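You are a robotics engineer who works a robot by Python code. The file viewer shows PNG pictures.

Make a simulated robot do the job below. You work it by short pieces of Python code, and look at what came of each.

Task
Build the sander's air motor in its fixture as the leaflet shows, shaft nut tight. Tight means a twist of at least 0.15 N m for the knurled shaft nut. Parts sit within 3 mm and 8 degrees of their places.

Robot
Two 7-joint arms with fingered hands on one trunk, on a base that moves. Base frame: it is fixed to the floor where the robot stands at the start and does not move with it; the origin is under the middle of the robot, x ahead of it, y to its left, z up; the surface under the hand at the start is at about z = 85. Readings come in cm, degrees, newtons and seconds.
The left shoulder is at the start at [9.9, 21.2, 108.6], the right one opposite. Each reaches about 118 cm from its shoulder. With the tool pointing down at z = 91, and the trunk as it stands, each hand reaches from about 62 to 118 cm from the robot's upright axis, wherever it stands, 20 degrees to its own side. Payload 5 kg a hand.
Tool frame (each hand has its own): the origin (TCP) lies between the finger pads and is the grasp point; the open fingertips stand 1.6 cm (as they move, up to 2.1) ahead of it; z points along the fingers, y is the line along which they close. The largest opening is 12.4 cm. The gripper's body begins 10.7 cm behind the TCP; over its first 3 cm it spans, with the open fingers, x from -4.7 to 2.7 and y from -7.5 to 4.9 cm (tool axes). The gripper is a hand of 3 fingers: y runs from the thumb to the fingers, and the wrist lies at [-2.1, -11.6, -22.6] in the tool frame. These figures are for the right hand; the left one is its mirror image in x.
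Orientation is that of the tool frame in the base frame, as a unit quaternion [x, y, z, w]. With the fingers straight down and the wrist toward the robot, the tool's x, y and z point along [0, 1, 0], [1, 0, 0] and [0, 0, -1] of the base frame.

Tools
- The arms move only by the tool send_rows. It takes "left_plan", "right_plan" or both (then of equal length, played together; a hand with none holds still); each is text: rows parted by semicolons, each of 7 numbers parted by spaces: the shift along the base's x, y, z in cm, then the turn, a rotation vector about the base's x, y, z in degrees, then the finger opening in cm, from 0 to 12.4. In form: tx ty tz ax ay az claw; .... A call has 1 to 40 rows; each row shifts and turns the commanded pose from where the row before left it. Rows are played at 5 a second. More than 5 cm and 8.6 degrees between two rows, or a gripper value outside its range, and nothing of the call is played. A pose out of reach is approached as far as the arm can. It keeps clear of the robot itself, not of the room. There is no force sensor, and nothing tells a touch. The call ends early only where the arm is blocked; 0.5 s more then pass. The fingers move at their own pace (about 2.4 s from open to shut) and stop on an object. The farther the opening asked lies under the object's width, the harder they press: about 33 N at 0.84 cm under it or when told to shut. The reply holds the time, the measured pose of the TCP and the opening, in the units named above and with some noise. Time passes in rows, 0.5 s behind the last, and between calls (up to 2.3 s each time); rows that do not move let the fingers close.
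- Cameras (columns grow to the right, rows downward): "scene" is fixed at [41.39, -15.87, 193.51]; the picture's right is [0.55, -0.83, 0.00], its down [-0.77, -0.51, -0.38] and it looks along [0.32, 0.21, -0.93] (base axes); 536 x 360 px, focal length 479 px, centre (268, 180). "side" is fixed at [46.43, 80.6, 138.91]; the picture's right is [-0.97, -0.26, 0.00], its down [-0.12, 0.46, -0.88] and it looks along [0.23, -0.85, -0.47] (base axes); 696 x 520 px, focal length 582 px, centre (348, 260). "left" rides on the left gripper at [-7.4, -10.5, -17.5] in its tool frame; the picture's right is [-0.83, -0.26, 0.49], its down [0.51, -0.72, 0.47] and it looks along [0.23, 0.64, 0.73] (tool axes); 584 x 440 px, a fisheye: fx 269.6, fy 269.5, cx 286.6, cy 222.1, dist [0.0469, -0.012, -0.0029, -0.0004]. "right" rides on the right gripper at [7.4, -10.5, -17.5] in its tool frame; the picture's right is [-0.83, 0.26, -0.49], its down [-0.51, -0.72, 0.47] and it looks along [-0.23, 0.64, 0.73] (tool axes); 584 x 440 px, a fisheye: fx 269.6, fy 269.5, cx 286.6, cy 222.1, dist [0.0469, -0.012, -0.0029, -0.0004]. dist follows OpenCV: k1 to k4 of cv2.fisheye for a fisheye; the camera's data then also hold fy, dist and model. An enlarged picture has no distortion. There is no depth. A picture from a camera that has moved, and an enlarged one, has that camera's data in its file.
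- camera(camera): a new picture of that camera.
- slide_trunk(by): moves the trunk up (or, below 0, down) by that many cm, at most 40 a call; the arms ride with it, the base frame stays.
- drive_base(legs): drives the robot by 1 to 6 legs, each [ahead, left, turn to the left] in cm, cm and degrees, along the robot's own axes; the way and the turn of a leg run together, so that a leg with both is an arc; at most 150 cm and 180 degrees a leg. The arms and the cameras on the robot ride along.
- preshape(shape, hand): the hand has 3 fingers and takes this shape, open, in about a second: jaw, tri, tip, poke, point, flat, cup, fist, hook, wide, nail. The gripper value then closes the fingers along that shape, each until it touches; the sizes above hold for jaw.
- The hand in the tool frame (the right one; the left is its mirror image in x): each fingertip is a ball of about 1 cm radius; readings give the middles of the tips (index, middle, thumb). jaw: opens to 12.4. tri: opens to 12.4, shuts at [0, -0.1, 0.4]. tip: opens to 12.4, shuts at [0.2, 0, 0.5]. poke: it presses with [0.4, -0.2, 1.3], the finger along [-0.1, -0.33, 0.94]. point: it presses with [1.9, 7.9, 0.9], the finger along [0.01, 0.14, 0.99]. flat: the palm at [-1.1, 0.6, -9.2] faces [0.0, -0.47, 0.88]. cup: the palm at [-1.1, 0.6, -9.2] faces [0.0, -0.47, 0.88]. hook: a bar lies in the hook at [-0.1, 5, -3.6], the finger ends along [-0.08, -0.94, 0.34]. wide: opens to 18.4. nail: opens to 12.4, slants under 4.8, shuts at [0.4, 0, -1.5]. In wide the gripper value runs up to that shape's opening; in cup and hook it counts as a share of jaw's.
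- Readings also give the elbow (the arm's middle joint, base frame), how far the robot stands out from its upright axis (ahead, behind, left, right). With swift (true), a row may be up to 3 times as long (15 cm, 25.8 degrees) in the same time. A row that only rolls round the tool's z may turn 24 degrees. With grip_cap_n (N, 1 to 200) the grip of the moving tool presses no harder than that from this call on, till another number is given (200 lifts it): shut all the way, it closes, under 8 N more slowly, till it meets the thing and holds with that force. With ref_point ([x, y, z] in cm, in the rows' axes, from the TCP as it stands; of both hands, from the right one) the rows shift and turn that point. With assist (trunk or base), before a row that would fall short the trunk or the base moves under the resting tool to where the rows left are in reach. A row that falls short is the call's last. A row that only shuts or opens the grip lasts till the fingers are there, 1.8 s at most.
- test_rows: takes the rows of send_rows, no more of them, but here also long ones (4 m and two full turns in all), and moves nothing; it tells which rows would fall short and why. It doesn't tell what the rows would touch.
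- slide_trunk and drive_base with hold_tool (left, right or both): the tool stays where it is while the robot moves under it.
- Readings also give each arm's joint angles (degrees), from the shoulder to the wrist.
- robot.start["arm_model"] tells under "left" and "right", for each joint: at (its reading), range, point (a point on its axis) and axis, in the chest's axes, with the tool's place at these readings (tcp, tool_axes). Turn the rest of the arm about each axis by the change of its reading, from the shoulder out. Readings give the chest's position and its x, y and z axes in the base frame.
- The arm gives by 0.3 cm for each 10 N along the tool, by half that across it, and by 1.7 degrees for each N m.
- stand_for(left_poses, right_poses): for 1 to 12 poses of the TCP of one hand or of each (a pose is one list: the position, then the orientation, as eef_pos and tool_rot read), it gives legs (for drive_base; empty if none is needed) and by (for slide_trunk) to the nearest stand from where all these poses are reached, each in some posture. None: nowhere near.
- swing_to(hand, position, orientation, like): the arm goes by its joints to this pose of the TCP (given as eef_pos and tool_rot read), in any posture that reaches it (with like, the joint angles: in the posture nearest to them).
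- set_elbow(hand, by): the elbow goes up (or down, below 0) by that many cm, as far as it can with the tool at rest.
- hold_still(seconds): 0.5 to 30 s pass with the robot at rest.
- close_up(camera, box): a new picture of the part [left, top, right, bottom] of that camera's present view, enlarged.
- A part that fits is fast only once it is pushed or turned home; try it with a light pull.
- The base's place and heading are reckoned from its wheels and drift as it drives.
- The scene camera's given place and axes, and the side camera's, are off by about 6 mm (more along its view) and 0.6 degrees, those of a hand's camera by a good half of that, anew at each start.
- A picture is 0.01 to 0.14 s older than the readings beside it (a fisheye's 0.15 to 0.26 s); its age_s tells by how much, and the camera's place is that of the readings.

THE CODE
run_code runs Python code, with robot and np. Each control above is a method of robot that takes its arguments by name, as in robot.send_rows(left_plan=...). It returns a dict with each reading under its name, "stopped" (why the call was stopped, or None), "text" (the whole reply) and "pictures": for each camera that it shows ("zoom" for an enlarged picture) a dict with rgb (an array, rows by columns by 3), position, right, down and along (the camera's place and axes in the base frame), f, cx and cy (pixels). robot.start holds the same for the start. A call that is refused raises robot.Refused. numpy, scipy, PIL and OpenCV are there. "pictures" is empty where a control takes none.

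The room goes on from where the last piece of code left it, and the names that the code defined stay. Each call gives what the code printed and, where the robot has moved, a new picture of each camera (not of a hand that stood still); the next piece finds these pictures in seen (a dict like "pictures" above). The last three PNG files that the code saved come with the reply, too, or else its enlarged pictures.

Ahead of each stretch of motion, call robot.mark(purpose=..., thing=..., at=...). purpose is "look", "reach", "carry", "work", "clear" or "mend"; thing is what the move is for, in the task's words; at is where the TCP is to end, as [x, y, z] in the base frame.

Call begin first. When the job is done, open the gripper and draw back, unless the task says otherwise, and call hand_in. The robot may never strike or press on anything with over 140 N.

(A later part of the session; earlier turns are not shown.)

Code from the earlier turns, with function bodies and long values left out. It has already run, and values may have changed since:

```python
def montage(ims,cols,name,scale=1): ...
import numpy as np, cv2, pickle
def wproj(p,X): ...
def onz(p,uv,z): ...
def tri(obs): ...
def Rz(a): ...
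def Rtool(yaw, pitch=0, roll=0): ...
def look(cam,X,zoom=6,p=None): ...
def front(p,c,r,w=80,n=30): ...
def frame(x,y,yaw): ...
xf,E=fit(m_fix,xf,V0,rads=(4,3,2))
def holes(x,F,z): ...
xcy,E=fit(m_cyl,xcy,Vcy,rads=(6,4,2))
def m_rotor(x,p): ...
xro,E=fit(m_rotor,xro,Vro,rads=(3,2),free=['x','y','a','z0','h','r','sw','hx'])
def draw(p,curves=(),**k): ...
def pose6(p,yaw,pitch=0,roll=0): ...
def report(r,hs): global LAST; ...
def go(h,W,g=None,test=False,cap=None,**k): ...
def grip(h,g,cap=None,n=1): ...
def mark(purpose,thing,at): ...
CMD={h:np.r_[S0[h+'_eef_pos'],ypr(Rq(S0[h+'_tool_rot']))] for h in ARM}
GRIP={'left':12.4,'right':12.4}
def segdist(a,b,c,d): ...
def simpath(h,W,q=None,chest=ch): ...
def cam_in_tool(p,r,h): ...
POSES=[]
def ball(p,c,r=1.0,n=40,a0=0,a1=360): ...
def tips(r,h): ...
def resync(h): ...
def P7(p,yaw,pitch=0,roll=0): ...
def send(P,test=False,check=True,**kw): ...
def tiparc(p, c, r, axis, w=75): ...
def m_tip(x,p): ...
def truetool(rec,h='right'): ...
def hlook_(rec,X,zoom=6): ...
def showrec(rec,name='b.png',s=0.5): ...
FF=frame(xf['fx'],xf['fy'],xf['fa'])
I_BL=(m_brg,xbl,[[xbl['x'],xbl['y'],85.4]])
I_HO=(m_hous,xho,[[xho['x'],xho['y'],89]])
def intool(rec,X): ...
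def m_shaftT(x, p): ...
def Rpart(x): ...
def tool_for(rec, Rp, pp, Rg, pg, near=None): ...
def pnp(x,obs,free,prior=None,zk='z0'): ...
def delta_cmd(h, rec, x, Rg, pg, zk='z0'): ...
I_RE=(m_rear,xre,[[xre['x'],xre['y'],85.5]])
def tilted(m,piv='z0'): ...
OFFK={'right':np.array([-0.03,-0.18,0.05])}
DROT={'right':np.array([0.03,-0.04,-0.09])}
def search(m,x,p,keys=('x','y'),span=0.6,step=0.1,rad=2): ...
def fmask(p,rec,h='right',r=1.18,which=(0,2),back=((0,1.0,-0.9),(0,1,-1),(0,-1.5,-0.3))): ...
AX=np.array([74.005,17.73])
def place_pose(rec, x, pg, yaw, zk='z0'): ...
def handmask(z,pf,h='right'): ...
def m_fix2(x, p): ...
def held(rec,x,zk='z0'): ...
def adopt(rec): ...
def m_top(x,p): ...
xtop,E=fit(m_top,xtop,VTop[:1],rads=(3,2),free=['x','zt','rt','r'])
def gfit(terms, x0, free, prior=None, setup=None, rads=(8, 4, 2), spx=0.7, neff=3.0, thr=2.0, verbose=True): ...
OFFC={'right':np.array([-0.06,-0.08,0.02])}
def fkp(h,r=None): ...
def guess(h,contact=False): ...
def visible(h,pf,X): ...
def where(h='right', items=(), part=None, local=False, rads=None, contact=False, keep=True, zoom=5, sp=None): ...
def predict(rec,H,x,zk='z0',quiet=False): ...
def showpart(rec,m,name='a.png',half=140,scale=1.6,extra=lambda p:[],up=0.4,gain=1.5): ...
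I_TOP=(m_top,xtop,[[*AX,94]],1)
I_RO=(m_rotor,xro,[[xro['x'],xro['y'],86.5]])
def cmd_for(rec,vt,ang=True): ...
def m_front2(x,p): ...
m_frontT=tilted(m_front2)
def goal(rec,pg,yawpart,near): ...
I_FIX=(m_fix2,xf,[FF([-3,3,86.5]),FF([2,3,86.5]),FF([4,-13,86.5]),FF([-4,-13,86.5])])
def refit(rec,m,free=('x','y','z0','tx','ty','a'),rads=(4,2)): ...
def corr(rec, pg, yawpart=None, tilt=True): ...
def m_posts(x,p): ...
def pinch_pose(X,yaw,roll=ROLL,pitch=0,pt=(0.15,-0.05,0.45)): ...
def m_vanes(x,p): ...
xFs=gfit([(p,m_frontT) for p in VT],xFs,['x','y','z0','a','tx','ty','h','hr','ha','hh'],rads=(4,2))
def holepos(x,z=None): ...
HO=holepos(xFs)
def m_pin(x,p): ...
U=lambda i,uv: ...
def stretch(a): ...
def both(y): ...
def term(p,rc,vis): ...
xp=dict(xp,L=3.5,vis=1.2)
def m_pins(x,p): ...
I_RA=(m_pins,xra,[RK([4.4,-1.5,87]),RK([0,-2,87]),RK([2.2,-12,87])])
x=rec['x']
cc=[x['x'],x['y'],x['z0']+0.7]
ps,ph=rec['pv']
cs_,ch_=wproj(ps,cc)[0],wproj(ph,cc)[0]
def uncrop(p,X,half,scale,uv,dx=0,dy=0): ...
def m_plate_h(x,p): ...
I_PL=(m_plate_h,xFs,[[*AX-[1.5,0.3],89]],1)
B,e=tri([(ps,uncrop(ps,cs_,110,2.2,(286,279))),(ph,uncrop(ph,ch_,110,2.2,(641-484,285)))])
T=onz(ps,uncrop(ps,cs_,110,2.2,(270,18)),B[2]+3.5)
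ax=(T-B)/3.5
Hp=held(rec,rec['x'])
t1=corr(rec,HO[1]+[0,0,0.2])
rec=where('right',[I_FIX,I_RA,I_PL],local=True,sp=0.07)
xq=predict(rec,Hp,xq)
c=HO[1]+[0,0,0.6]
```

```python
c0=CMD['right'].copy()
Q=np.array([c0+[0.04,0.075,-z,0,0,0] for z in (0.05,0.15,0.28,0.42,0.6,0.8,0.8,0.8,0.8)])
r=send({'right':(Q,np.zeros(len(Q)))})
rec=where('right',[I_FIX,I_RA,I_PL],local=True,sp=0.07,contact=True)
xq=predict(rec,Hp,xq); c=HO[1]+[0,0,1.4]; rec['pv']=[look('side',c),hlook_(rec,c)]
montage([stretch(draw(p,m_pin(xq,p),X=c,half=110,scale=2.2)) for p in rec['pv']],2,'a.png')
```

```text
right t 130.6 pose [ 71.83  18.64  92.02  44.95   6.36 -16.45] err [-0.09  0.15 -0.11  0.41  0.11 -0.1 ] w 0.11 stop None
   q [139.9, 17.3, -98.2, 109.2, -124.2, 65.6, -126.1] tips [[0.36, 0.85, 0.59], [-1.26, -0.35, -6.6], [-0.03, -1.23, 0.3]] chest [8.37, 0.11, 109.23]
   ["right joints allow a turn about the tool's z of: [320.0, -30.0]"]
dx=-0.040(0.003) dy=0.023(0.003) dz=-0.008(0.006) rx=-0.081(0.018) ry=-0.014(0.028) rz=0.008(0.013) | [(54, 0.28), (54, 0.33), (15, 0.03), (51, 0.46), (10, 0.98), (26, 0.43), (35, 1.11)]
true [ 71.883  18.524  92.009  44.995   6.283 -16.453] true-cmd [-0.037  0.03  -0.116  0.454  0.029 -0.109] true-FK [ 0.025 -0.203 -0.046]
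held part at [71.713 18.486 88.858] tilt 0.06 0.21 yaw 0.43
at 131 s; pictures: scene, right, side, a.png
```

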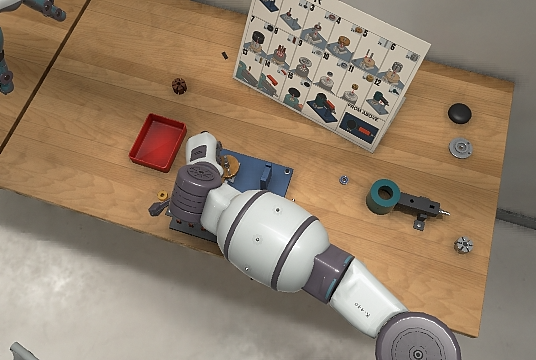

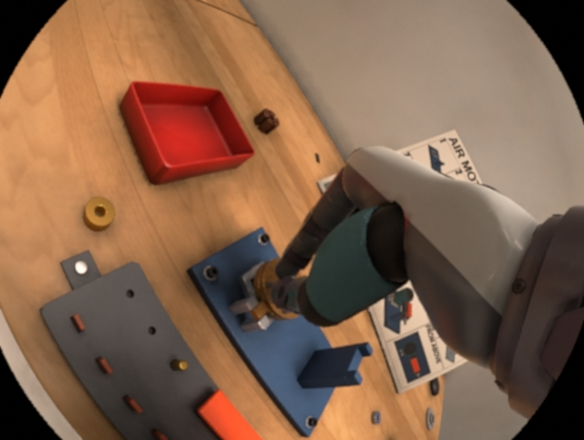

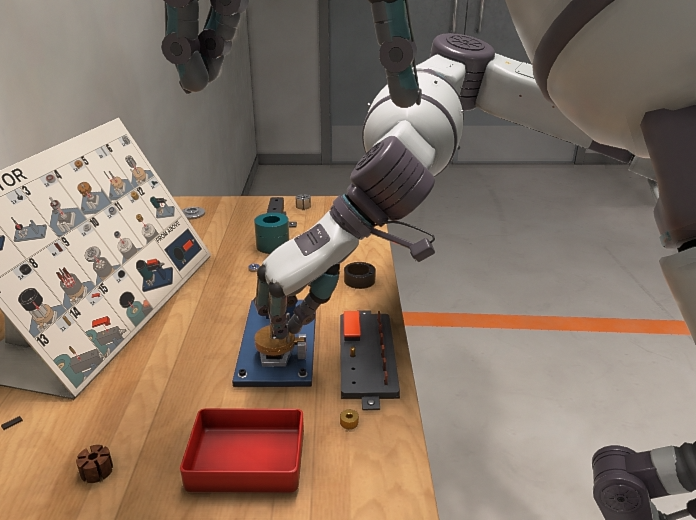

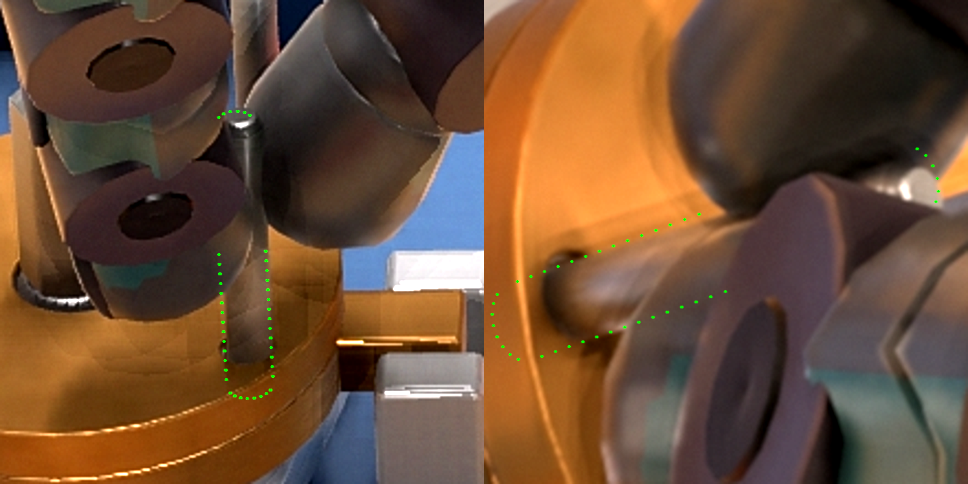

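```python
mark('work','dowel pin',CMD['right']-[0,0,0.3,0,0,0])
r=go('right',[CMD['right']+[0,0,-0.3,0,0,0]],n=2,ramp=1,hold=1)
mark('clear','dowel pin',CMD['right']+[0,0,5,0,0,0])
r=grip('right',1.4,n=1)
RO=np.array([xro['x'],xro['y']]); yr=-60+(xro['a']-46.08)+60
W=[CMD['right']+[0,0,6,0,0,0],pose6([*RO+[-2,5],98],yr+3),pose6([*RO,92.5],yr)]
go('right',W+[pose6([*RO,87.1],yr),pose6([*RO,98],yr),pose6([*AX,99],-60),pose6([*AX,91.5],-60)],test=True,v=8,w=16)
mark('reach','rotor',[*RO,87.1])
r=go('right',W,rc=[2,5])
r=robot.preshape(shape='tri',hand='right'); report(r,['right']); GRIP['right']=12.4
MASKF=(0,1,2)
OFFC['right']=np.array([0.0,-0.1,-0.05]); OFFK['right']=np.array([-0.05,-0.15,0.1]); DROT['right']=np.array([0,-0.02,-0.1])
rec=where('right',[I_RO,I_HO,I_RE,I_BL]); showrec(rec)
VT=[look('side',[*AX,90.5]),look('scene',[*AX,90.5])]
xFs=gfit([(p,m_frontT) for p in VT],xFs,['x','y','z0','a'],rads=(4,2)); HO=holepos(xFs)
XP=[gfit([(p,m_pin) for p in VT],dict(xp,x=h[0],y=h[1],z0=88.85,tx=0,ty=0,vis=3.2),['z0','tx','ty'],rads=(4,2)) for h in HO]
xtop=gfit([(p,m_top) for p in VT],xtop,['x','y','zt'],rads=(4,2))
montage([draw(p,m_pin(XP[0],p)+m_pin(XP[1],p)+m_top(xtop,p),X=[*AX-[1,0],91.3],half=(130,150),scale=1.6) for p in VT],2,'a.png')
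```

```text
right t 131.3 pose [ 71.86  18.75  91.73  45.07   6.45 -16.42] err [-0.06  0.26 -0.1   0.53  0.2  -0.07] w 0.13 stop None
   q [139.8, 17.3, -98.2, 109.2, -124.4, 65.5, -126.0] tips [[0.35, 0.78, 0.55], [-1.26, -0.35, -6.6], [-0.03, -1.23, 0.3]] chest [8.35, 0.11, 109.23]
   ["right joints allow a turn about the tool's z of: [320.0, -30.0]"]
right t 132.7 pose [ 71.87  18.77  91.71  45.04   6.3  -16.35] err [-0.05  0.28 -0.12  0.5   0.05 -0.01] w 1.24 stop None
   q [139.7, 17.3, -98.3, 109.3, -124.4, 65.5, -126.0] tips [[0.12, 1.7, 0.6], [-1.31, -0.49, -5.79], [0.0, -1.8, 0.44]] chest [8.37, 0.11, 109.23]
   ["right joints allow a turn about the tool's z of: [320.0, -30.0]"]
21 rows: ok
right t 137.2 pose [ 88.92 -37.48  92.19   3.4    0.     0.16] err [ 0.16  0.22 -0.31  0.19  0.    0.16] w 1.23 stop None
   q [136.6, 58.3, -97.6, 89.6, -103.5, 59.0, -147.2] tips [[0.12, 1.7, 0.6], [-1.38, -0.51, -5.73], [0.0, -1.8, 0.44]] chest [8.37, 0.02, 110.05]
   ["right joints allow a turn about the tool's z of: [160.0, -10.0]"]
right t 138.1 pose [ 88.87 -37.5   92.22   3.4   -0.08   0.08] err [ 0.11  0.2  -0.28  0.19 -0.08  0.08] w 11.43 stop None
   q [136.6, 58.3, -97.6, 89.7, -103.6, 59.0, -147.2] tips [[1.16, 7.04, 0.41], [-1.28, 6.84, 0.51], [0.02, -7.07, 0.22]] chest [8.32, 0.02, 110.05]
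dx=-0.037(0.005) dy=-0.028(0.004) dz=-0.236(0.009) rx=0.054(0.020) ry=-0.016(0.017) rz=0.052(0.011) | [(95, 0.34), (85, 0.36), (153, 0.46), (130, 0.27)]
true [ 88.732 -37.734  92.239   3.38    0.031   0.032] true-cmd [-0.025 -0.036 -0.261  0.172  0.031  0.032] true-FK [-0.107 -0.315 -0.174]
x=73.977(0.006) y=17.747(0.008) z0=88.174(0.007) a=16.382(0.177) | [(130, 0.34), (146, 0.29)]
z0=88.831(0.015) tx=0.627(0.275) ty=0.378(0.201) | [(30, 0.36), (41, 0.48)]
z0=88.824(0.015) tx=0.666(0.272) ty=-0.089(0.205) | [(34, 0.38), (36, 0.5)]
x=74.023(0.006) y=17.741(0.009) zt=94.339(0.012) | [(40, 0.2), (40, 0.09)]
at 143 s; pictures: scene, right, side, b.png, a.png
```

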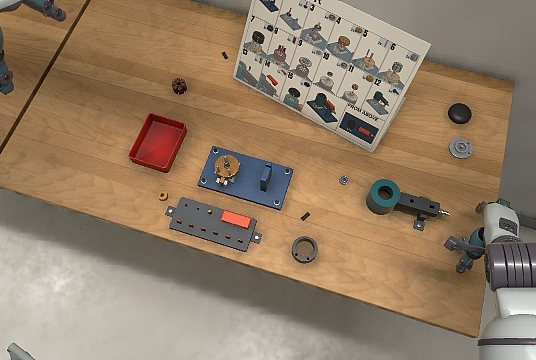

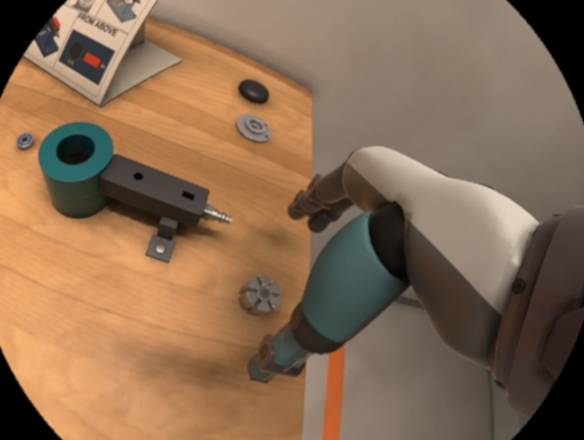

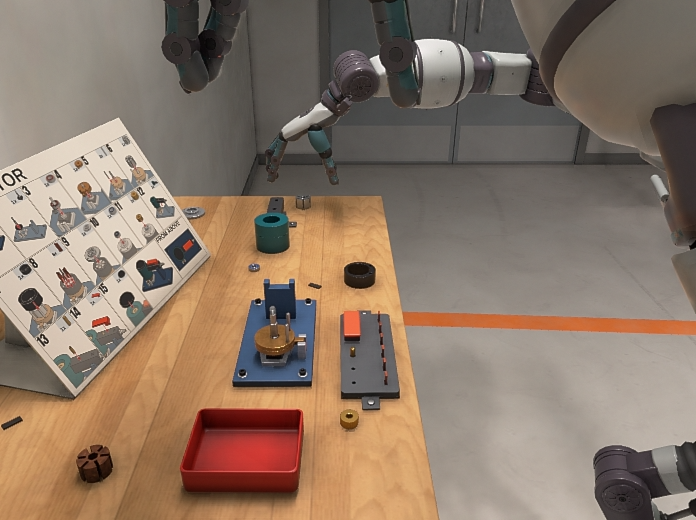

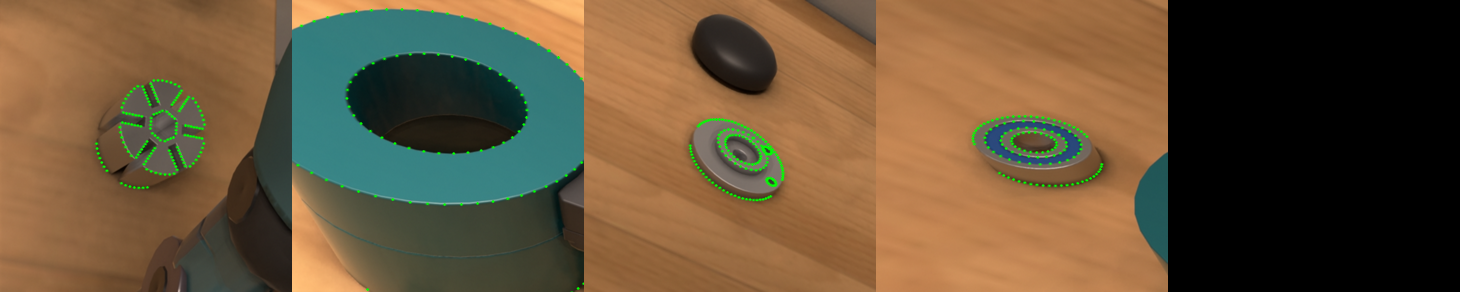

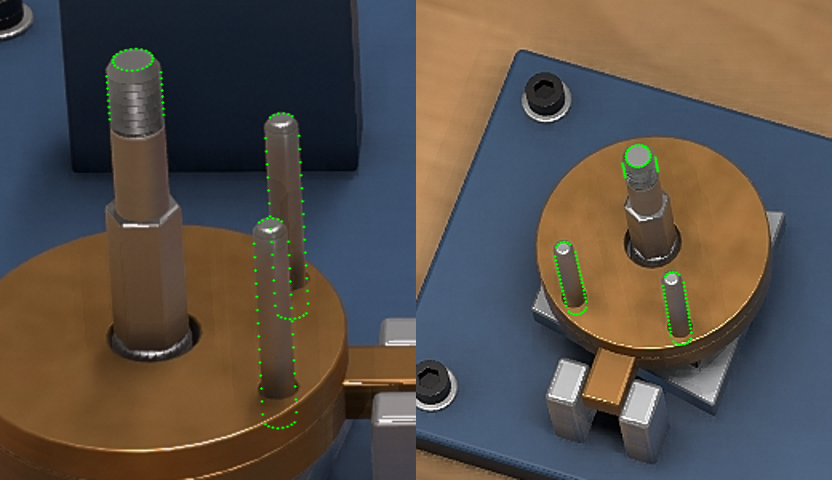

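```python
m_rotorT=tilted(m_rotor)
tg=cmd_for(rec,pose6(np.r_[RO,87.1]-Rtool(yr)@[0,0.1,0],yr))
r=go('right',[tg],g=4.7,v=0.9,ramp=2,hold=1)
r=grip('right',0,cap=10,n=2)
print(LAST['right_gripper_width']); assert 2.4<LAST['right_gripper_width']<3.6
mark('carry','rotor',[*AX,91.6])
r=go('right',[CMD['right']+[0,0,2.2,0,0,0]],v=0.8,ramp=2,hold=4)
Hr=(np.array([0,0.1,2.11]),Rtool(yr).T@Rz(xro['a']))
rec=where('right',[I_HO,I_RE,I_BL],part=dict(m=m_rotorT,x=dict(xro,tx=0,ty=0),H=Hr,free=['x','y','z0','tx','ty','a'],sig=(0.15,3),rads=(10,6,3,2),up=np.array([0,0,1.5])),sp=0.08)
showpart(rec,m_rotorT,half=170,scale=1.4,up=1.6)
```

```text
right t 147.8 pose [ 88.81 -37.47  87.14   3.4   -0.08   0.08] err [ 0.13  0.2  -0.22  0.37 -0.05  0.12] w 4.6 stop None
   q [132.7, 58.6, -98.2, 90.3, -106.7, 55.5, -145.3] tips [[1.28, 3.26, 0.5], [-1.2, 3.25, 0.46], [0.03, -3.41, 0.41]] chest [8.33, 0.02, 110.05]
   ["right joints allow a turn about the tool's z of: [180.0, -10.0]"]
right t 149.4 pose [ 88.82 -37.47  87.14   3.4    0.08   0.08] err [ 0.14  0.2  -0.22  0.37  0.11  0.11] w 2.96 stop None
   q [132.7, 58.6, -98.2, 90.3, -106.7, 55.4, -145.3] tips [[1.21, 2.32, 0.47], [-1.14, 2.42, 0.57], [0.06, -2.66, 0.28]] chest [8.33, 0.02, 110.05]
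   ["right joints allow a turn about the tool's z of: [180.0, -10.0]"]
2.96
right t 151.3 pose [ 88.67 -37.54  89.3    3.4   -0.08   0.08] err [-0.01  0.13 -0.26  0.37 -0.05  0.12] w 2.85 stop None
   q [136.3, 58.5, -100.2, 90.2, -104.5, 56.3, -145.9] tips [[1.33, 2.3, 0.5], [-1.35, 2.39, 0.56], [0.02, -2.5, 0.31]] chest [8.29, 0.06, 109.85]
   ["right joints allow a turn about the tool's z of: [170.0, -10.0]"]
dx=0.049(0.007) dy=-0.063(0.007) dz=-0.013(0.010) rx=-0.003(0.017) ry=0.040(0.017) rz=-0.020(0.015) p_x=88.660(0.012) p_y=-37.768(0.014) p_z0=87.160(0.007) p_tx=-0.017(0.226) p_ty=1.158(0.203) p_a=49.162(0.146) | [(69, 0.43), (156, 0.43), (129, 0.27), (110, 0.28), (92, 0.27)]
in hand [ 0.026 -0.012  2.142] was [0.   0.1  2.11]
true [ 88.673 -37.795  89.303   3.377   0.009   0.045] true-cmd [-0.008 -0.127 -0.258  0.34   0.041  0.078] true-FK [-0.01  -0.337 -0.21 ]
at 151 s; pictures: scene, right, side, a.png
```

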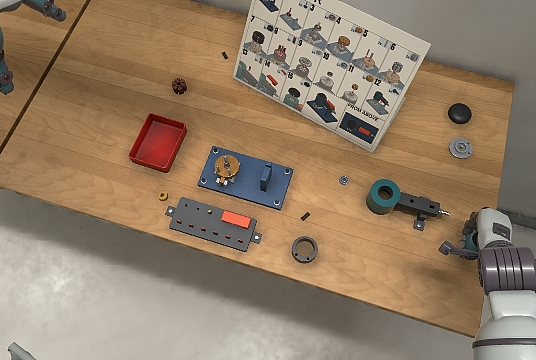

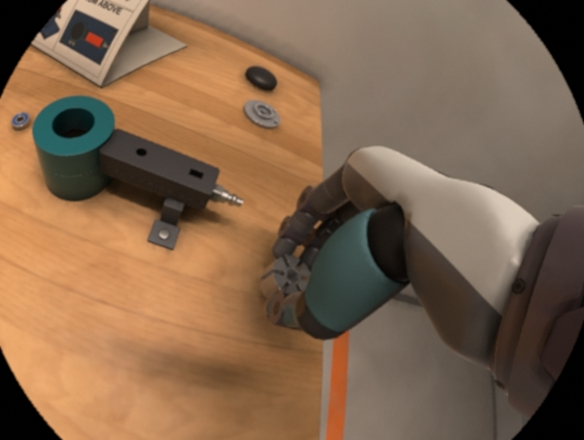

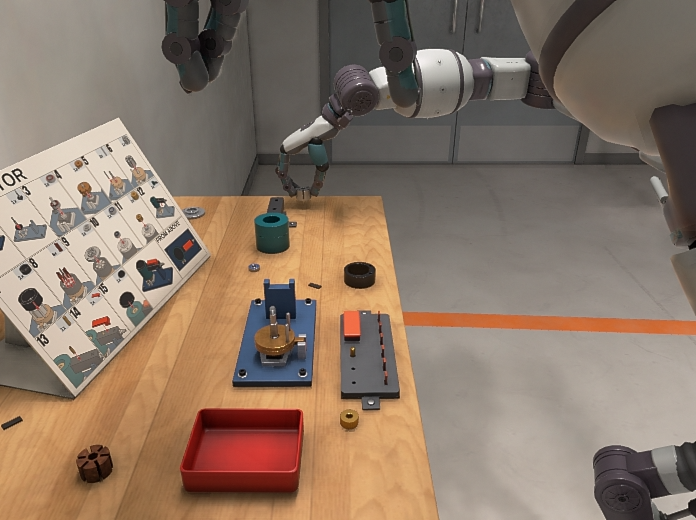

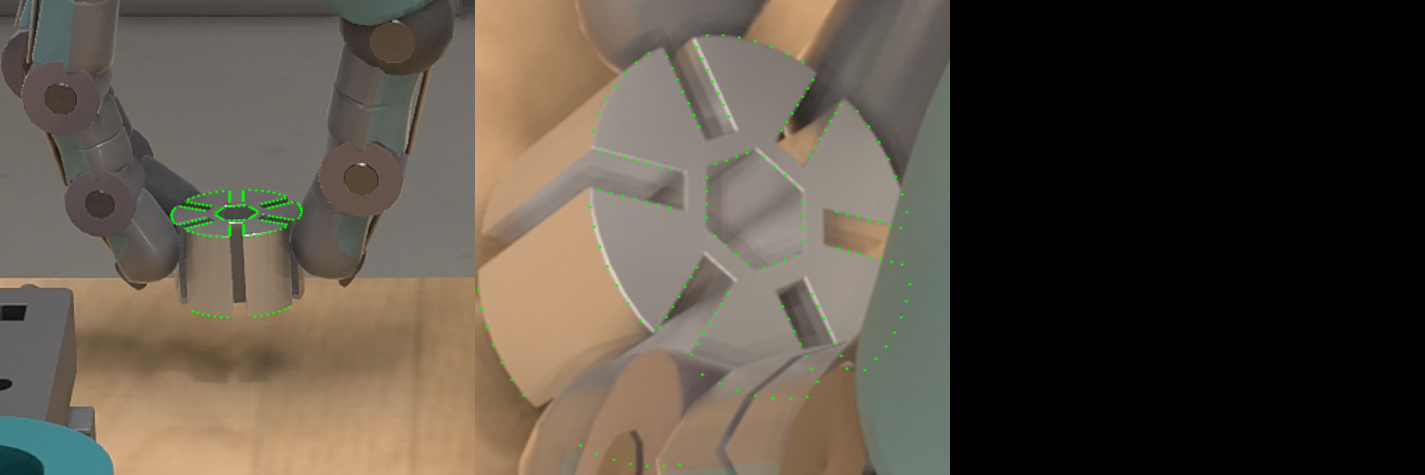

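```python
Hr=rec['H']; xR=rec['x']; AX=np.array([74.015,17.738]); SA=15.98+30-60
OFFC['right']=np.array([-0.03,-0.1,-0.08]); OFFK['right']=np.array([0.0,-0.28,0.04]); DROT['right']=np.array([-0.11,0,-0.1])
tg=goal(rec,[*AX,94.7],SA,-60)-np.r_[OFFC['right'],0.3,0.08,0]; print(tg)
W=[pose6([88,-36,98],CMD['right'][3]-2),tg+[0,-1,2.5,2,0,0],tg]
r=go('right',W,rc=[4,2.2],hold=5)
def m_pins2(x,p): return m_pin(XP[0],p)+m_pin(XP[1],p)
I_FIX=(m_fix2,xf,[FF([-3,3,86.5]),FF([2,3,86.5]),FF([4,-13,86.5]),FF([-4,-13,86.5])])
I_PL=(lambda x,p:m_front2(x,p)[:2]+m_front2(x,p)[5:],xFs,[[*AX,89]])
rec=where('right',[I_FIX,I_RA,I_PL],part=dict(m=m_rotorT,x=xR,H=Hr,free=['x','y','z0','tx','ty','a'],sig=(0.04,1),up=np.array([0,0,1.2])))
showpart(rec,m_rotorT,half=170,scale=1.4,up=1.2,extra=lambda p:m_top(xtop,p))
```

```text
[ 74.007  17.852  96.922 -60.105   1.087  -0.006]
right t 156.4 pose [ 73.82  18.05  96.72 -59.73   1.12   0.17] err [-0.19  0.2  -0.2   0.37  0.03  0.18] w 2.88 stop None
   q [145.3, -2.8, -100.8, 80.6, -94.3, 111.0, -43.3] tips [[1.19, 2.29, 0.5], [-1.19, 2.31, 0.41], [-0.03, -2.58, 0.4]] chest [8.32, -0.01, 109.89]
   ["right joints allow a turn about the tool's z of: [230.0, -120.0]"]
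dx=-0.059(0.006) dy=0.007(0.008) dz=-0.089(0.007) rx=-0.036(0.034) ry=0.038(0.027) rz=-0.079(0.020) p_x=73.925(0.014) p_y=17.778(0.015) p_z0=94.512(0.016) p_tx=-0.433(0.188) p_ty=-1.043(0.290) p_a=-13.544(0.171) | [(32, 0.64), (71, 0.9), (61, 0.17), (58, 0.38), (40, 0.21), (42, 0.68), (27, 0.44), (93, 0.29)]
in hand [ 0.029 -0.014  2.172] was [ 0.026 -0.012  2.142]
true [ 73.887  17.79   96.684 -59.701   1.141  -0.051] true-cmd [-0.12  -0.063 -0.238  0.404  0.054 -0.045] true-FK [-0.012 -0.318  0.054]
at 156 s; pictures: scene, right, side, a.png
```

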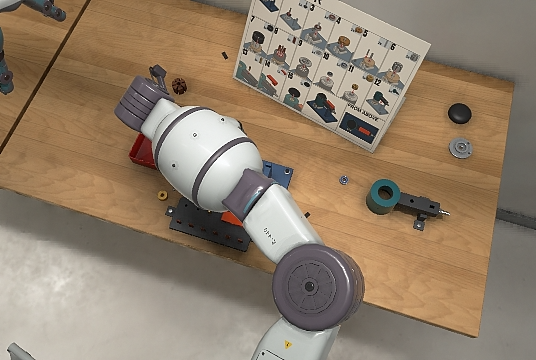

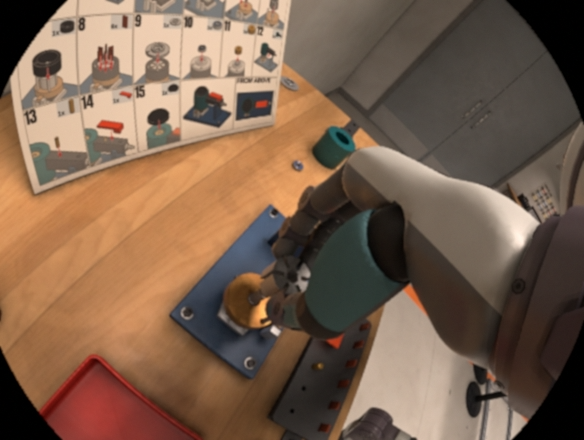

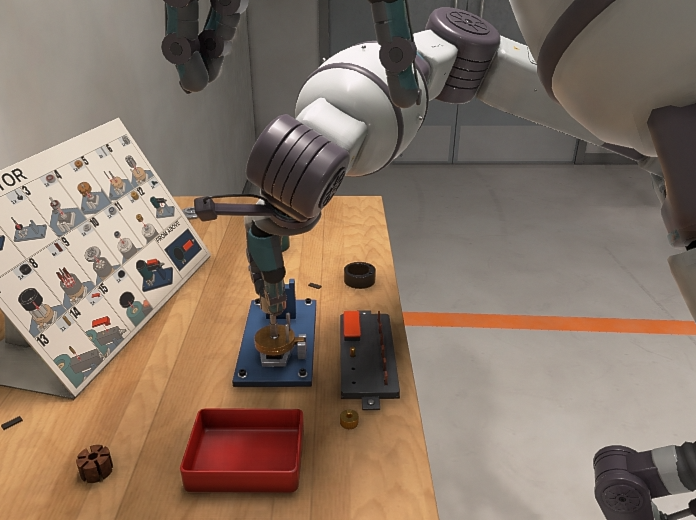

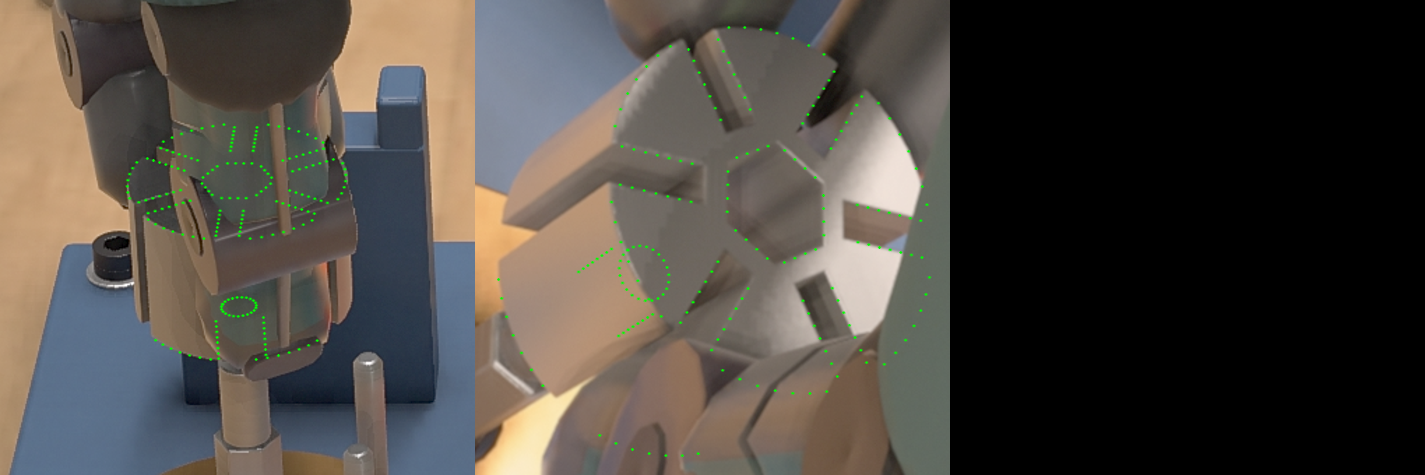

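```python
Hr=rec['H']; xR=rec['x']
t1=corr(rec,[*AX,94.5],SA); t2=corr(rec,[*AX,91.98],SA)
Q=np.array([t1,t1]+[t1+(t2-t1)*s for s in (0.08,0.25,0.5,0.75,0.92,1,1,1,1,1)])
r=send({'right':(Q,np.zeros(len(Q)))})
I_TOPC=(lambda x,p:m_top(x,p)[:1],xtop,[[*AX,94.3]],1)
rec=where('right',[I_FIX,I_RA,I_PL,I_TOPC],part=dict(m=m_rotorT,x=xR,H=Hr,free=['x','y','z0','tx','ty','a'],sig=(0.04,1),up=np.array([0,0,1.2])),local=True,sp=0.08)
showpart(rec,m_rotorT,half=170,scale=1.4,up=1.2,extra=lambda p:m_top(xtop,p)[:1])
```

```text
right t 158.9 pose [ 74.2   18.03  94.23 -60.34   0.41  -0.7 ] err [ 0.06  0.23 -0.16  0.23  0.22 -0.01] w 2.71 stop None
   q [143.5, -3.0, -101.7, 79.8, -94.6, 110.2, -42.8] tips [[1.19, 2.29, 0.5], [-1.19, 2.31, 0.41], [0.02, -2.52, 0.36]] chest [8.32, -0.01, 109.89]
   ["right joints allow a turn about the tool's z of: [230.0, -120.0]"]
dx=0.033(0.004) dy=0.060(0.005) dz=0.001(0.007) rx=0.003(0.026) ry=-0.032(0.021) rz=-0.002(0.016) p_x=74.166(0.013) p_y=17.724(0.013) p_z0=91.980(0.015) p_tx=-0.876(0.184) p_ty=-0.106(0.283) p_a=-14.125(0.165) | [(31, 0.35), (51, 0.91), (61, 0.2), (59, 0.42), (45, 0.37), (36, 0.62), (19, 0.39), (25, 0.36), (90, 0.3)]
in hand [0.017 0.024 2.21 ] was [ 0.029 -0.014  2.172]
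true [ 74.161  17.769  94.189 -60.422   0.441  -0.903] true-cmd [ 0.025 -0.027 -0.201  0.15   0.254 -0.216] true-FK [-0.147 -0.22  -0.   ]
at 159 s; pictures: scene, right, side, a.png
```

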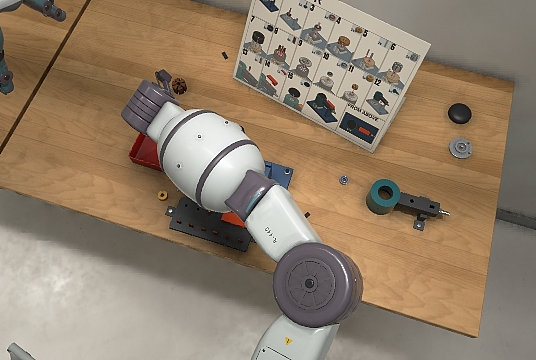

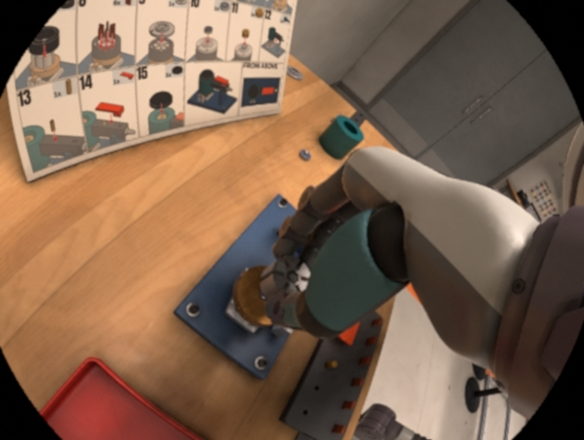

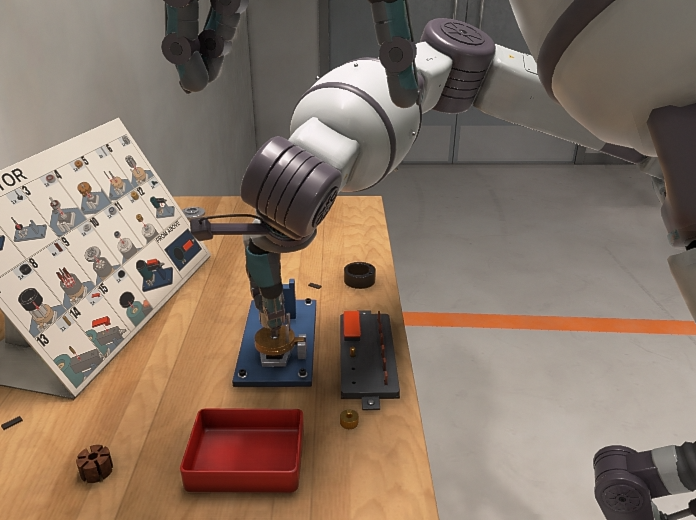

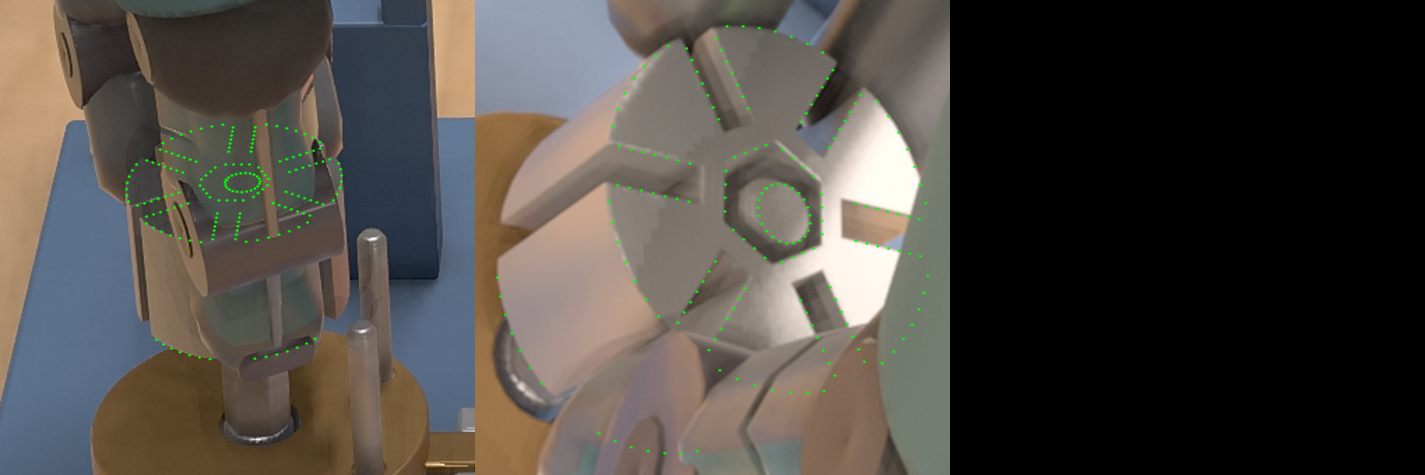

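```python
Hr=rec['H']; xR=rec['x']
r=go('right',[CMD['right']+[-0.135,0.012,-0.06,0,0,0]],n=1,ramp=1,hold=3)
rec=where('right',[I_FIX,I_PL,I_TOPC],part=dict(m=m_rotorT,x=xR,H=Hr,free=['x','y','z0','tx','ty','a'],sig=(0.04,1),up=np.array([0,0,1.2]),cams=['right']),local=True,sp=0.06)
e=np.array([rec['x']['x'],rec['x']['y']])-AX; print('offset',e)
if np.linalg.norm(e)<0.07:
    Hr=rec['H']; xR=rec['x']; c0=CMD['right'].copy(); D=xR['z0']-89.5
    Q=np.array([c0+[-e[0]*0.8,-e[1]*0.8,-z,0,0,0] for z in (0.05,0.2,0.35,0.55,0.8,0.8,0.8,0.8)])
    r=send({'right':(Q,np.zeros(len(Q)))})
    rec=where('right',[I_FIX,I_PL],part=dict(m=m_rotorT,x=xR,H=Hr,free=['x','y','z0','tx','ty','a'],sig=(0.15,2),up=np.array([0,0,1.2]),rads=(10,5,2)),local=True,sp=0.08,contact=True)
showpart(rec,m_rotorT,half=170,scale=1.2,up=1.2,extra=lambda p:m_top(xtop,p)[:1])
```

```text
right t 159.8 pose [ 74.11  17.96  94.16 -60.34   0.41  -0.7 ] err [ 0.11  0.15 -0.17  0.23  0.22 -0.01] w 2.71 stop None
   q [143.5, -2.9, -101.7, 80.1, -94.6, 110.2, -42.7] tips [[1.19, 2.29, 0.5], [-1.19, 2.31, 0.41], [0.02, -2.52, 0.36]] chest [8.33, -0.02, 109.89]
   ["right joints allow a turn about the tool's z of: [230.0, -120.0]"]
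dx=0.040(0.006) dy=-0.061(0.008) dz=0.001(0.013) rx=-0.025(0.031) ry=0.022(0.034) rz=0.041(0.025) p_x=74.103(0.015) p_y=17.645(0.019) p_z0=91.917(0.027) p_tx=-0.759(0.206) p_ty=-0.476(0.331) p_a=-14.353(0.178) | [(31, 0.18), (49, 0.87), (61, 0.24), (38, 0.64), (19, 1.0), (85, 0.23)]
in hand [0.032 0.035 2.215] was [0.017 0.024 2.21 ]
true [ 74.076  17.69   94.132 -60.455   0.449  -0.784] true-cmd [ 0.075 -0.118 -0.198  0.117  0.262 -0.097] true-FK [-0.123 -0.237 -0.002]
offset [ 0.088 -0.093]
at 160 s; pictures: scene, side, a.png
```

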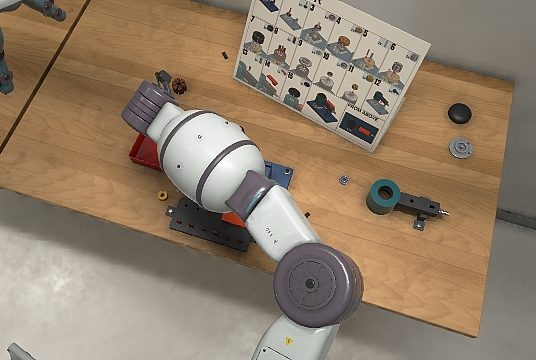

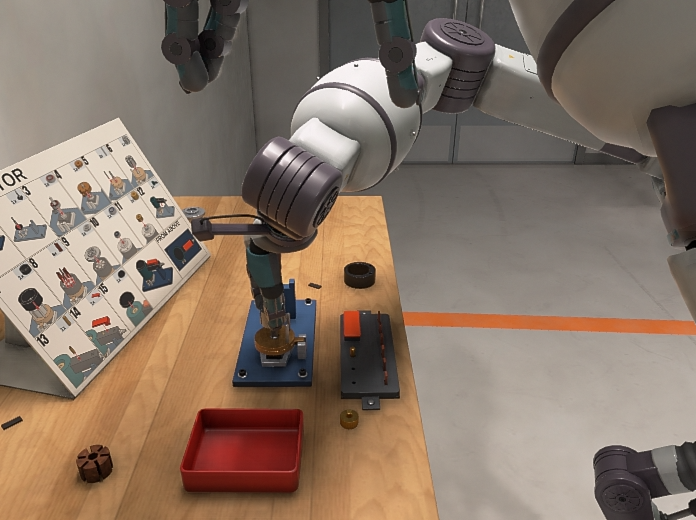

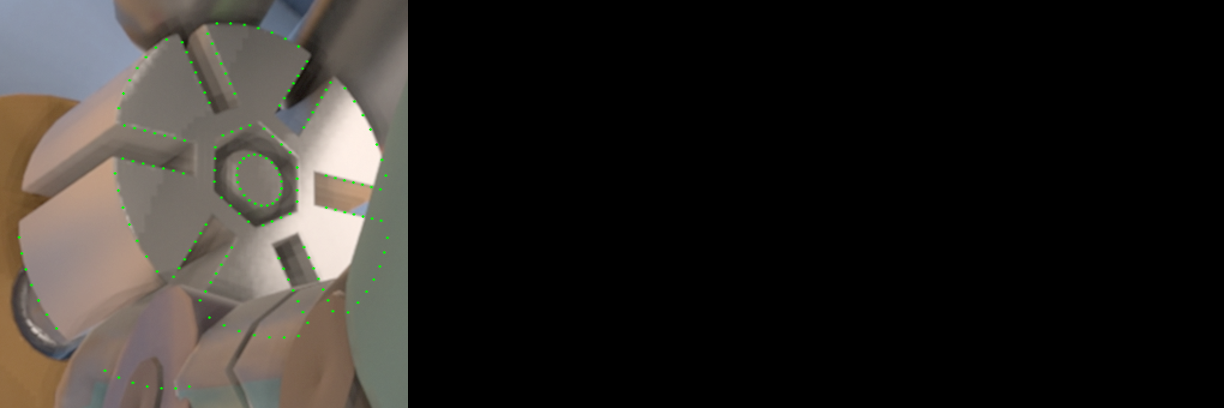

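```python
Hr=rec['H']; xR=rec['x']
r=go('right',[CMD['right']+[-0.075,0.08,0.0,0,0,0]],n=1,ramp=1,hold=3)
rec=where('right',[I_FIX,I_PL,I_TOPC],part=dict(m=m_rotorT,x=xR,H=Hr,free=['x','y','z0','tx','ty','a'],sig=(0.04,1),up=np.array([0,0,1.2])),local=True,sp=0.06)
e=np.array([rec['x']['x'],rec['x']['y']])-AX; print('offset',e)
if np.linalg.norm(e)<0.08:
    Hr=rec['H']; xR=rec['x']; c0=CMD['right'].copy()
    Q=np.array([c0+[-e[0]*0.6,-e[1]*0.6,-z,0,0,0] for z in (0.05,0.2,0.35,0.55,0.8,0.8,0.8,0.8)])
    r=send({'right':(Q,np.zeros(len(Q)))})
    rec=where('right',[I_FIX,I_PL],part=dict(m=m_rotorT,x=xR,H=Hr,free=['x','y','z0','tx','ty','a'],sig=(0.15,2),up=np.array([0,0,1.2]),rads=(10,5,2)),local=True,sp=0.08,contact=True)
showpart(rec,m_rotorT,half=170,scale=1.2,up=1.2,extra=lambda p:m_top(xtop,p)[:1])
```

```text
right t 160.7 pose [ 74.08  18.    94.03 -60.34   0.41  -0.7 ] err [ 0.15  0.11 -0.3   0.23  0.22 -0.01] w 2.71 stop None
   q [143.4, -3.0, -101.7, 80.0, -94.6, 110.2, -42.6] tips [[1.19, 2.29, 0.5], [-1.19, 2.31, 0.41], [0.02, -2.52, 0.36]] chest [8.33, -0.02, 109.89]
   ["right joints allow a turn about the tool's z of: [230.0, -120.0]"]
dx=0.005(0.005) dy=0.011(0.007) dz=-0.021(0.010) rx=0.044(0.028) ry=0.015(0.031) rz=0.025(0.024) p_x=74.061(0.013) p_y=17.734(0.013) p_z0=91.855(0.015) p_tx=-0.837(0.187) p_ty=-0.606(0.286) p_a=-14.287(0.166) | [(31, 0.19), (50, 0.53), (60, 0.25), (38, 0.62), (17, 0.65), (25, 0.33), (89, 0.3)]
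in hand [0.038 0.039 2.214] was [0.032 0.035 2.215]
true [ 74.028  17.783  94.069 -60.432   0.531  -0.87 ] true-cmd [ 0.102 -0.105 -0.262  0.14   0.345 -0.182] true-FK [-0.151 -0.229  0.04 ]
offset [ 0.046 -0.004]
right t 162.4 pose [ 74.02  18.08  93.45 -60.45   0.49  -0.84] err [ 0.12  0.19 -0.08  0.12  0.3  -0.15] w 2.71 stop None
   q [143.0, -3.0, -101.9, 80.2, -94.8, 109.9, -42.2] tips [[1.19, 2.29, 0.5], [-1.19, 2.31, 0.41], [0.02, -2.52, 0.36]] chest [8.33, -0.02, 109.89]
   ["right joints allow a turn about the tool's z of: [230.0, -120.0]"]
dx=0.002(0.006) dy=-0.027(0.007) dz=-0.084(0.011) rx=-0.020(0.030) ry=0.007(0.033) rz=-0.001(0.024) p_x=74.033(0.015) p_y=17.727(0.016) p_z0=91.148(0.018) p_tx=-0.930(0.202) p_ty=-0.912(0.321) p_a=-14.125(0.180) | [(28, 0.2), (51, 0.66), (59, 0.23), (35, 0.75), (23, 0.24), (84, 0.41)]
in hand [0.041 0.058 2.221] was [0.038 0.039 2.214]
true [ 73.985  17.79   93.368 -60.393   0.514  -0.793] true-cmd [ 0.086 -0.101 -0.162  0.179  0.328 -0.106] true-FK [-0.15  -0.255 -0.044]
at 162 s; pictures: scene, right, side, a.png
```

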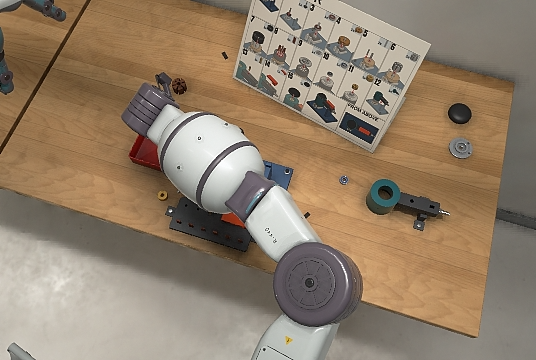

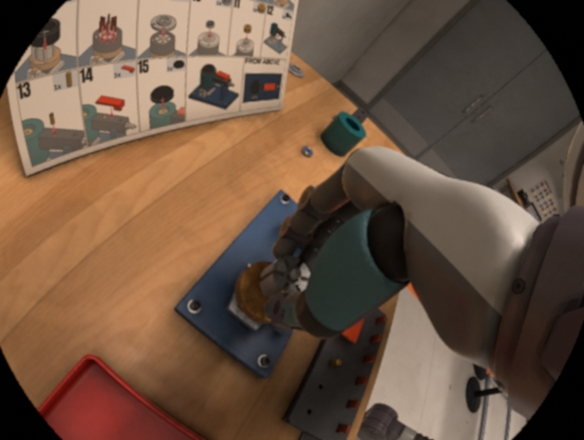

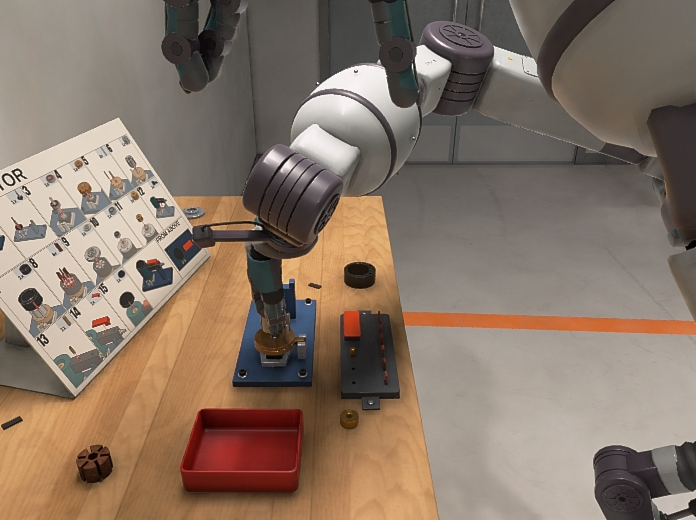

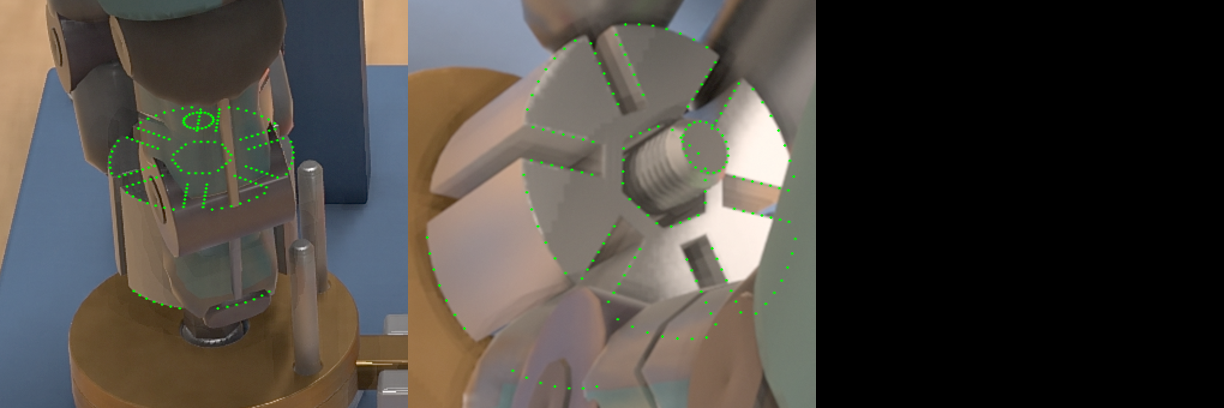

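```python
Hr=rec['H']; xR=rec['x']
r=go('right',[CMD['right']+[0.0,0,89.43-xR['z0'],0,0,0]],v=0.4,ramp=2,hold=2)
rec=where('right',[I_FIX],part=dict(m=m_rotorT,x=xR,H=Hr,free=['x','y','z0','tx','ty','a'],sig=(0.15,2),up=np.array([0,0,1.2]),rads=(10,5,2)),local=True,sp=0.08,contact=True)
showpart(rec,m_rotorT,half=170,scale=1.2,up=1.2)
CY=np.array([xcy['x'],xcy['y']])
for yc in (52,46,40):
    go('right',[CMD['right']+[0,0,6,0,0,0],pose6([*CY,97],yc-10),pose6([*CY,87.1],yc),pose6([*CY,97],yc),pose6([*AX,98],yc+2.3),pose6([*AX,91.5],yc+2.3)],test=True,v=8,w=16)
```

```text
right t 164.5 pose [ 73.86  18.03  91.71 -60.45   0.49  -0.84] err [-0.04  0.14 -0.1   0.12  0.3  -0.15] w 2.79 stop None
   q [141.9, -3.1, -102.6, 80.7, -95.5, 109.2, -41.4] tips [[1.27, 2.46, 0.52], [-1.13, 2.47, 0.44], [0.13, -2.52, 0.44]] chest [8.33, -0.02, 109.89]
   ["right joints allow a turn about the tool's z of: [230.0, -120.0]"]
dx=0.033(0.006) dy=-0.077(0.008) dz=0.003(0.012) rx=-0.010(0.032) ry=0.008(0.036) rz=0.020(0.027) p_x=73.979(0.015) p_y=17.662(0.015) p_z0=89.381(0.016) p_tx=-0.484(0.212) p_ty=-0.297(0.316) p_a=-15.827(0.187) | [(27, 0.23), (44, 1.02), (52, 0.17), (32, 0.68), (89, 0.41)]
in hand [0.071 0.096 2.24 ] was [0.041 0.058 2.221]
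true [ 73.884  17.745  91.621 -60.386   0.576  -0.758] true-cmd [-0.014 -0.145 -0.192  0.187  0.389 -0.07 ] true-FK [-0.117 -0.333 -0.041]
16 rows: ok
16 rows: ok
16 rows: ok
at 165 s; pictures: scene, right, side, a.png
```

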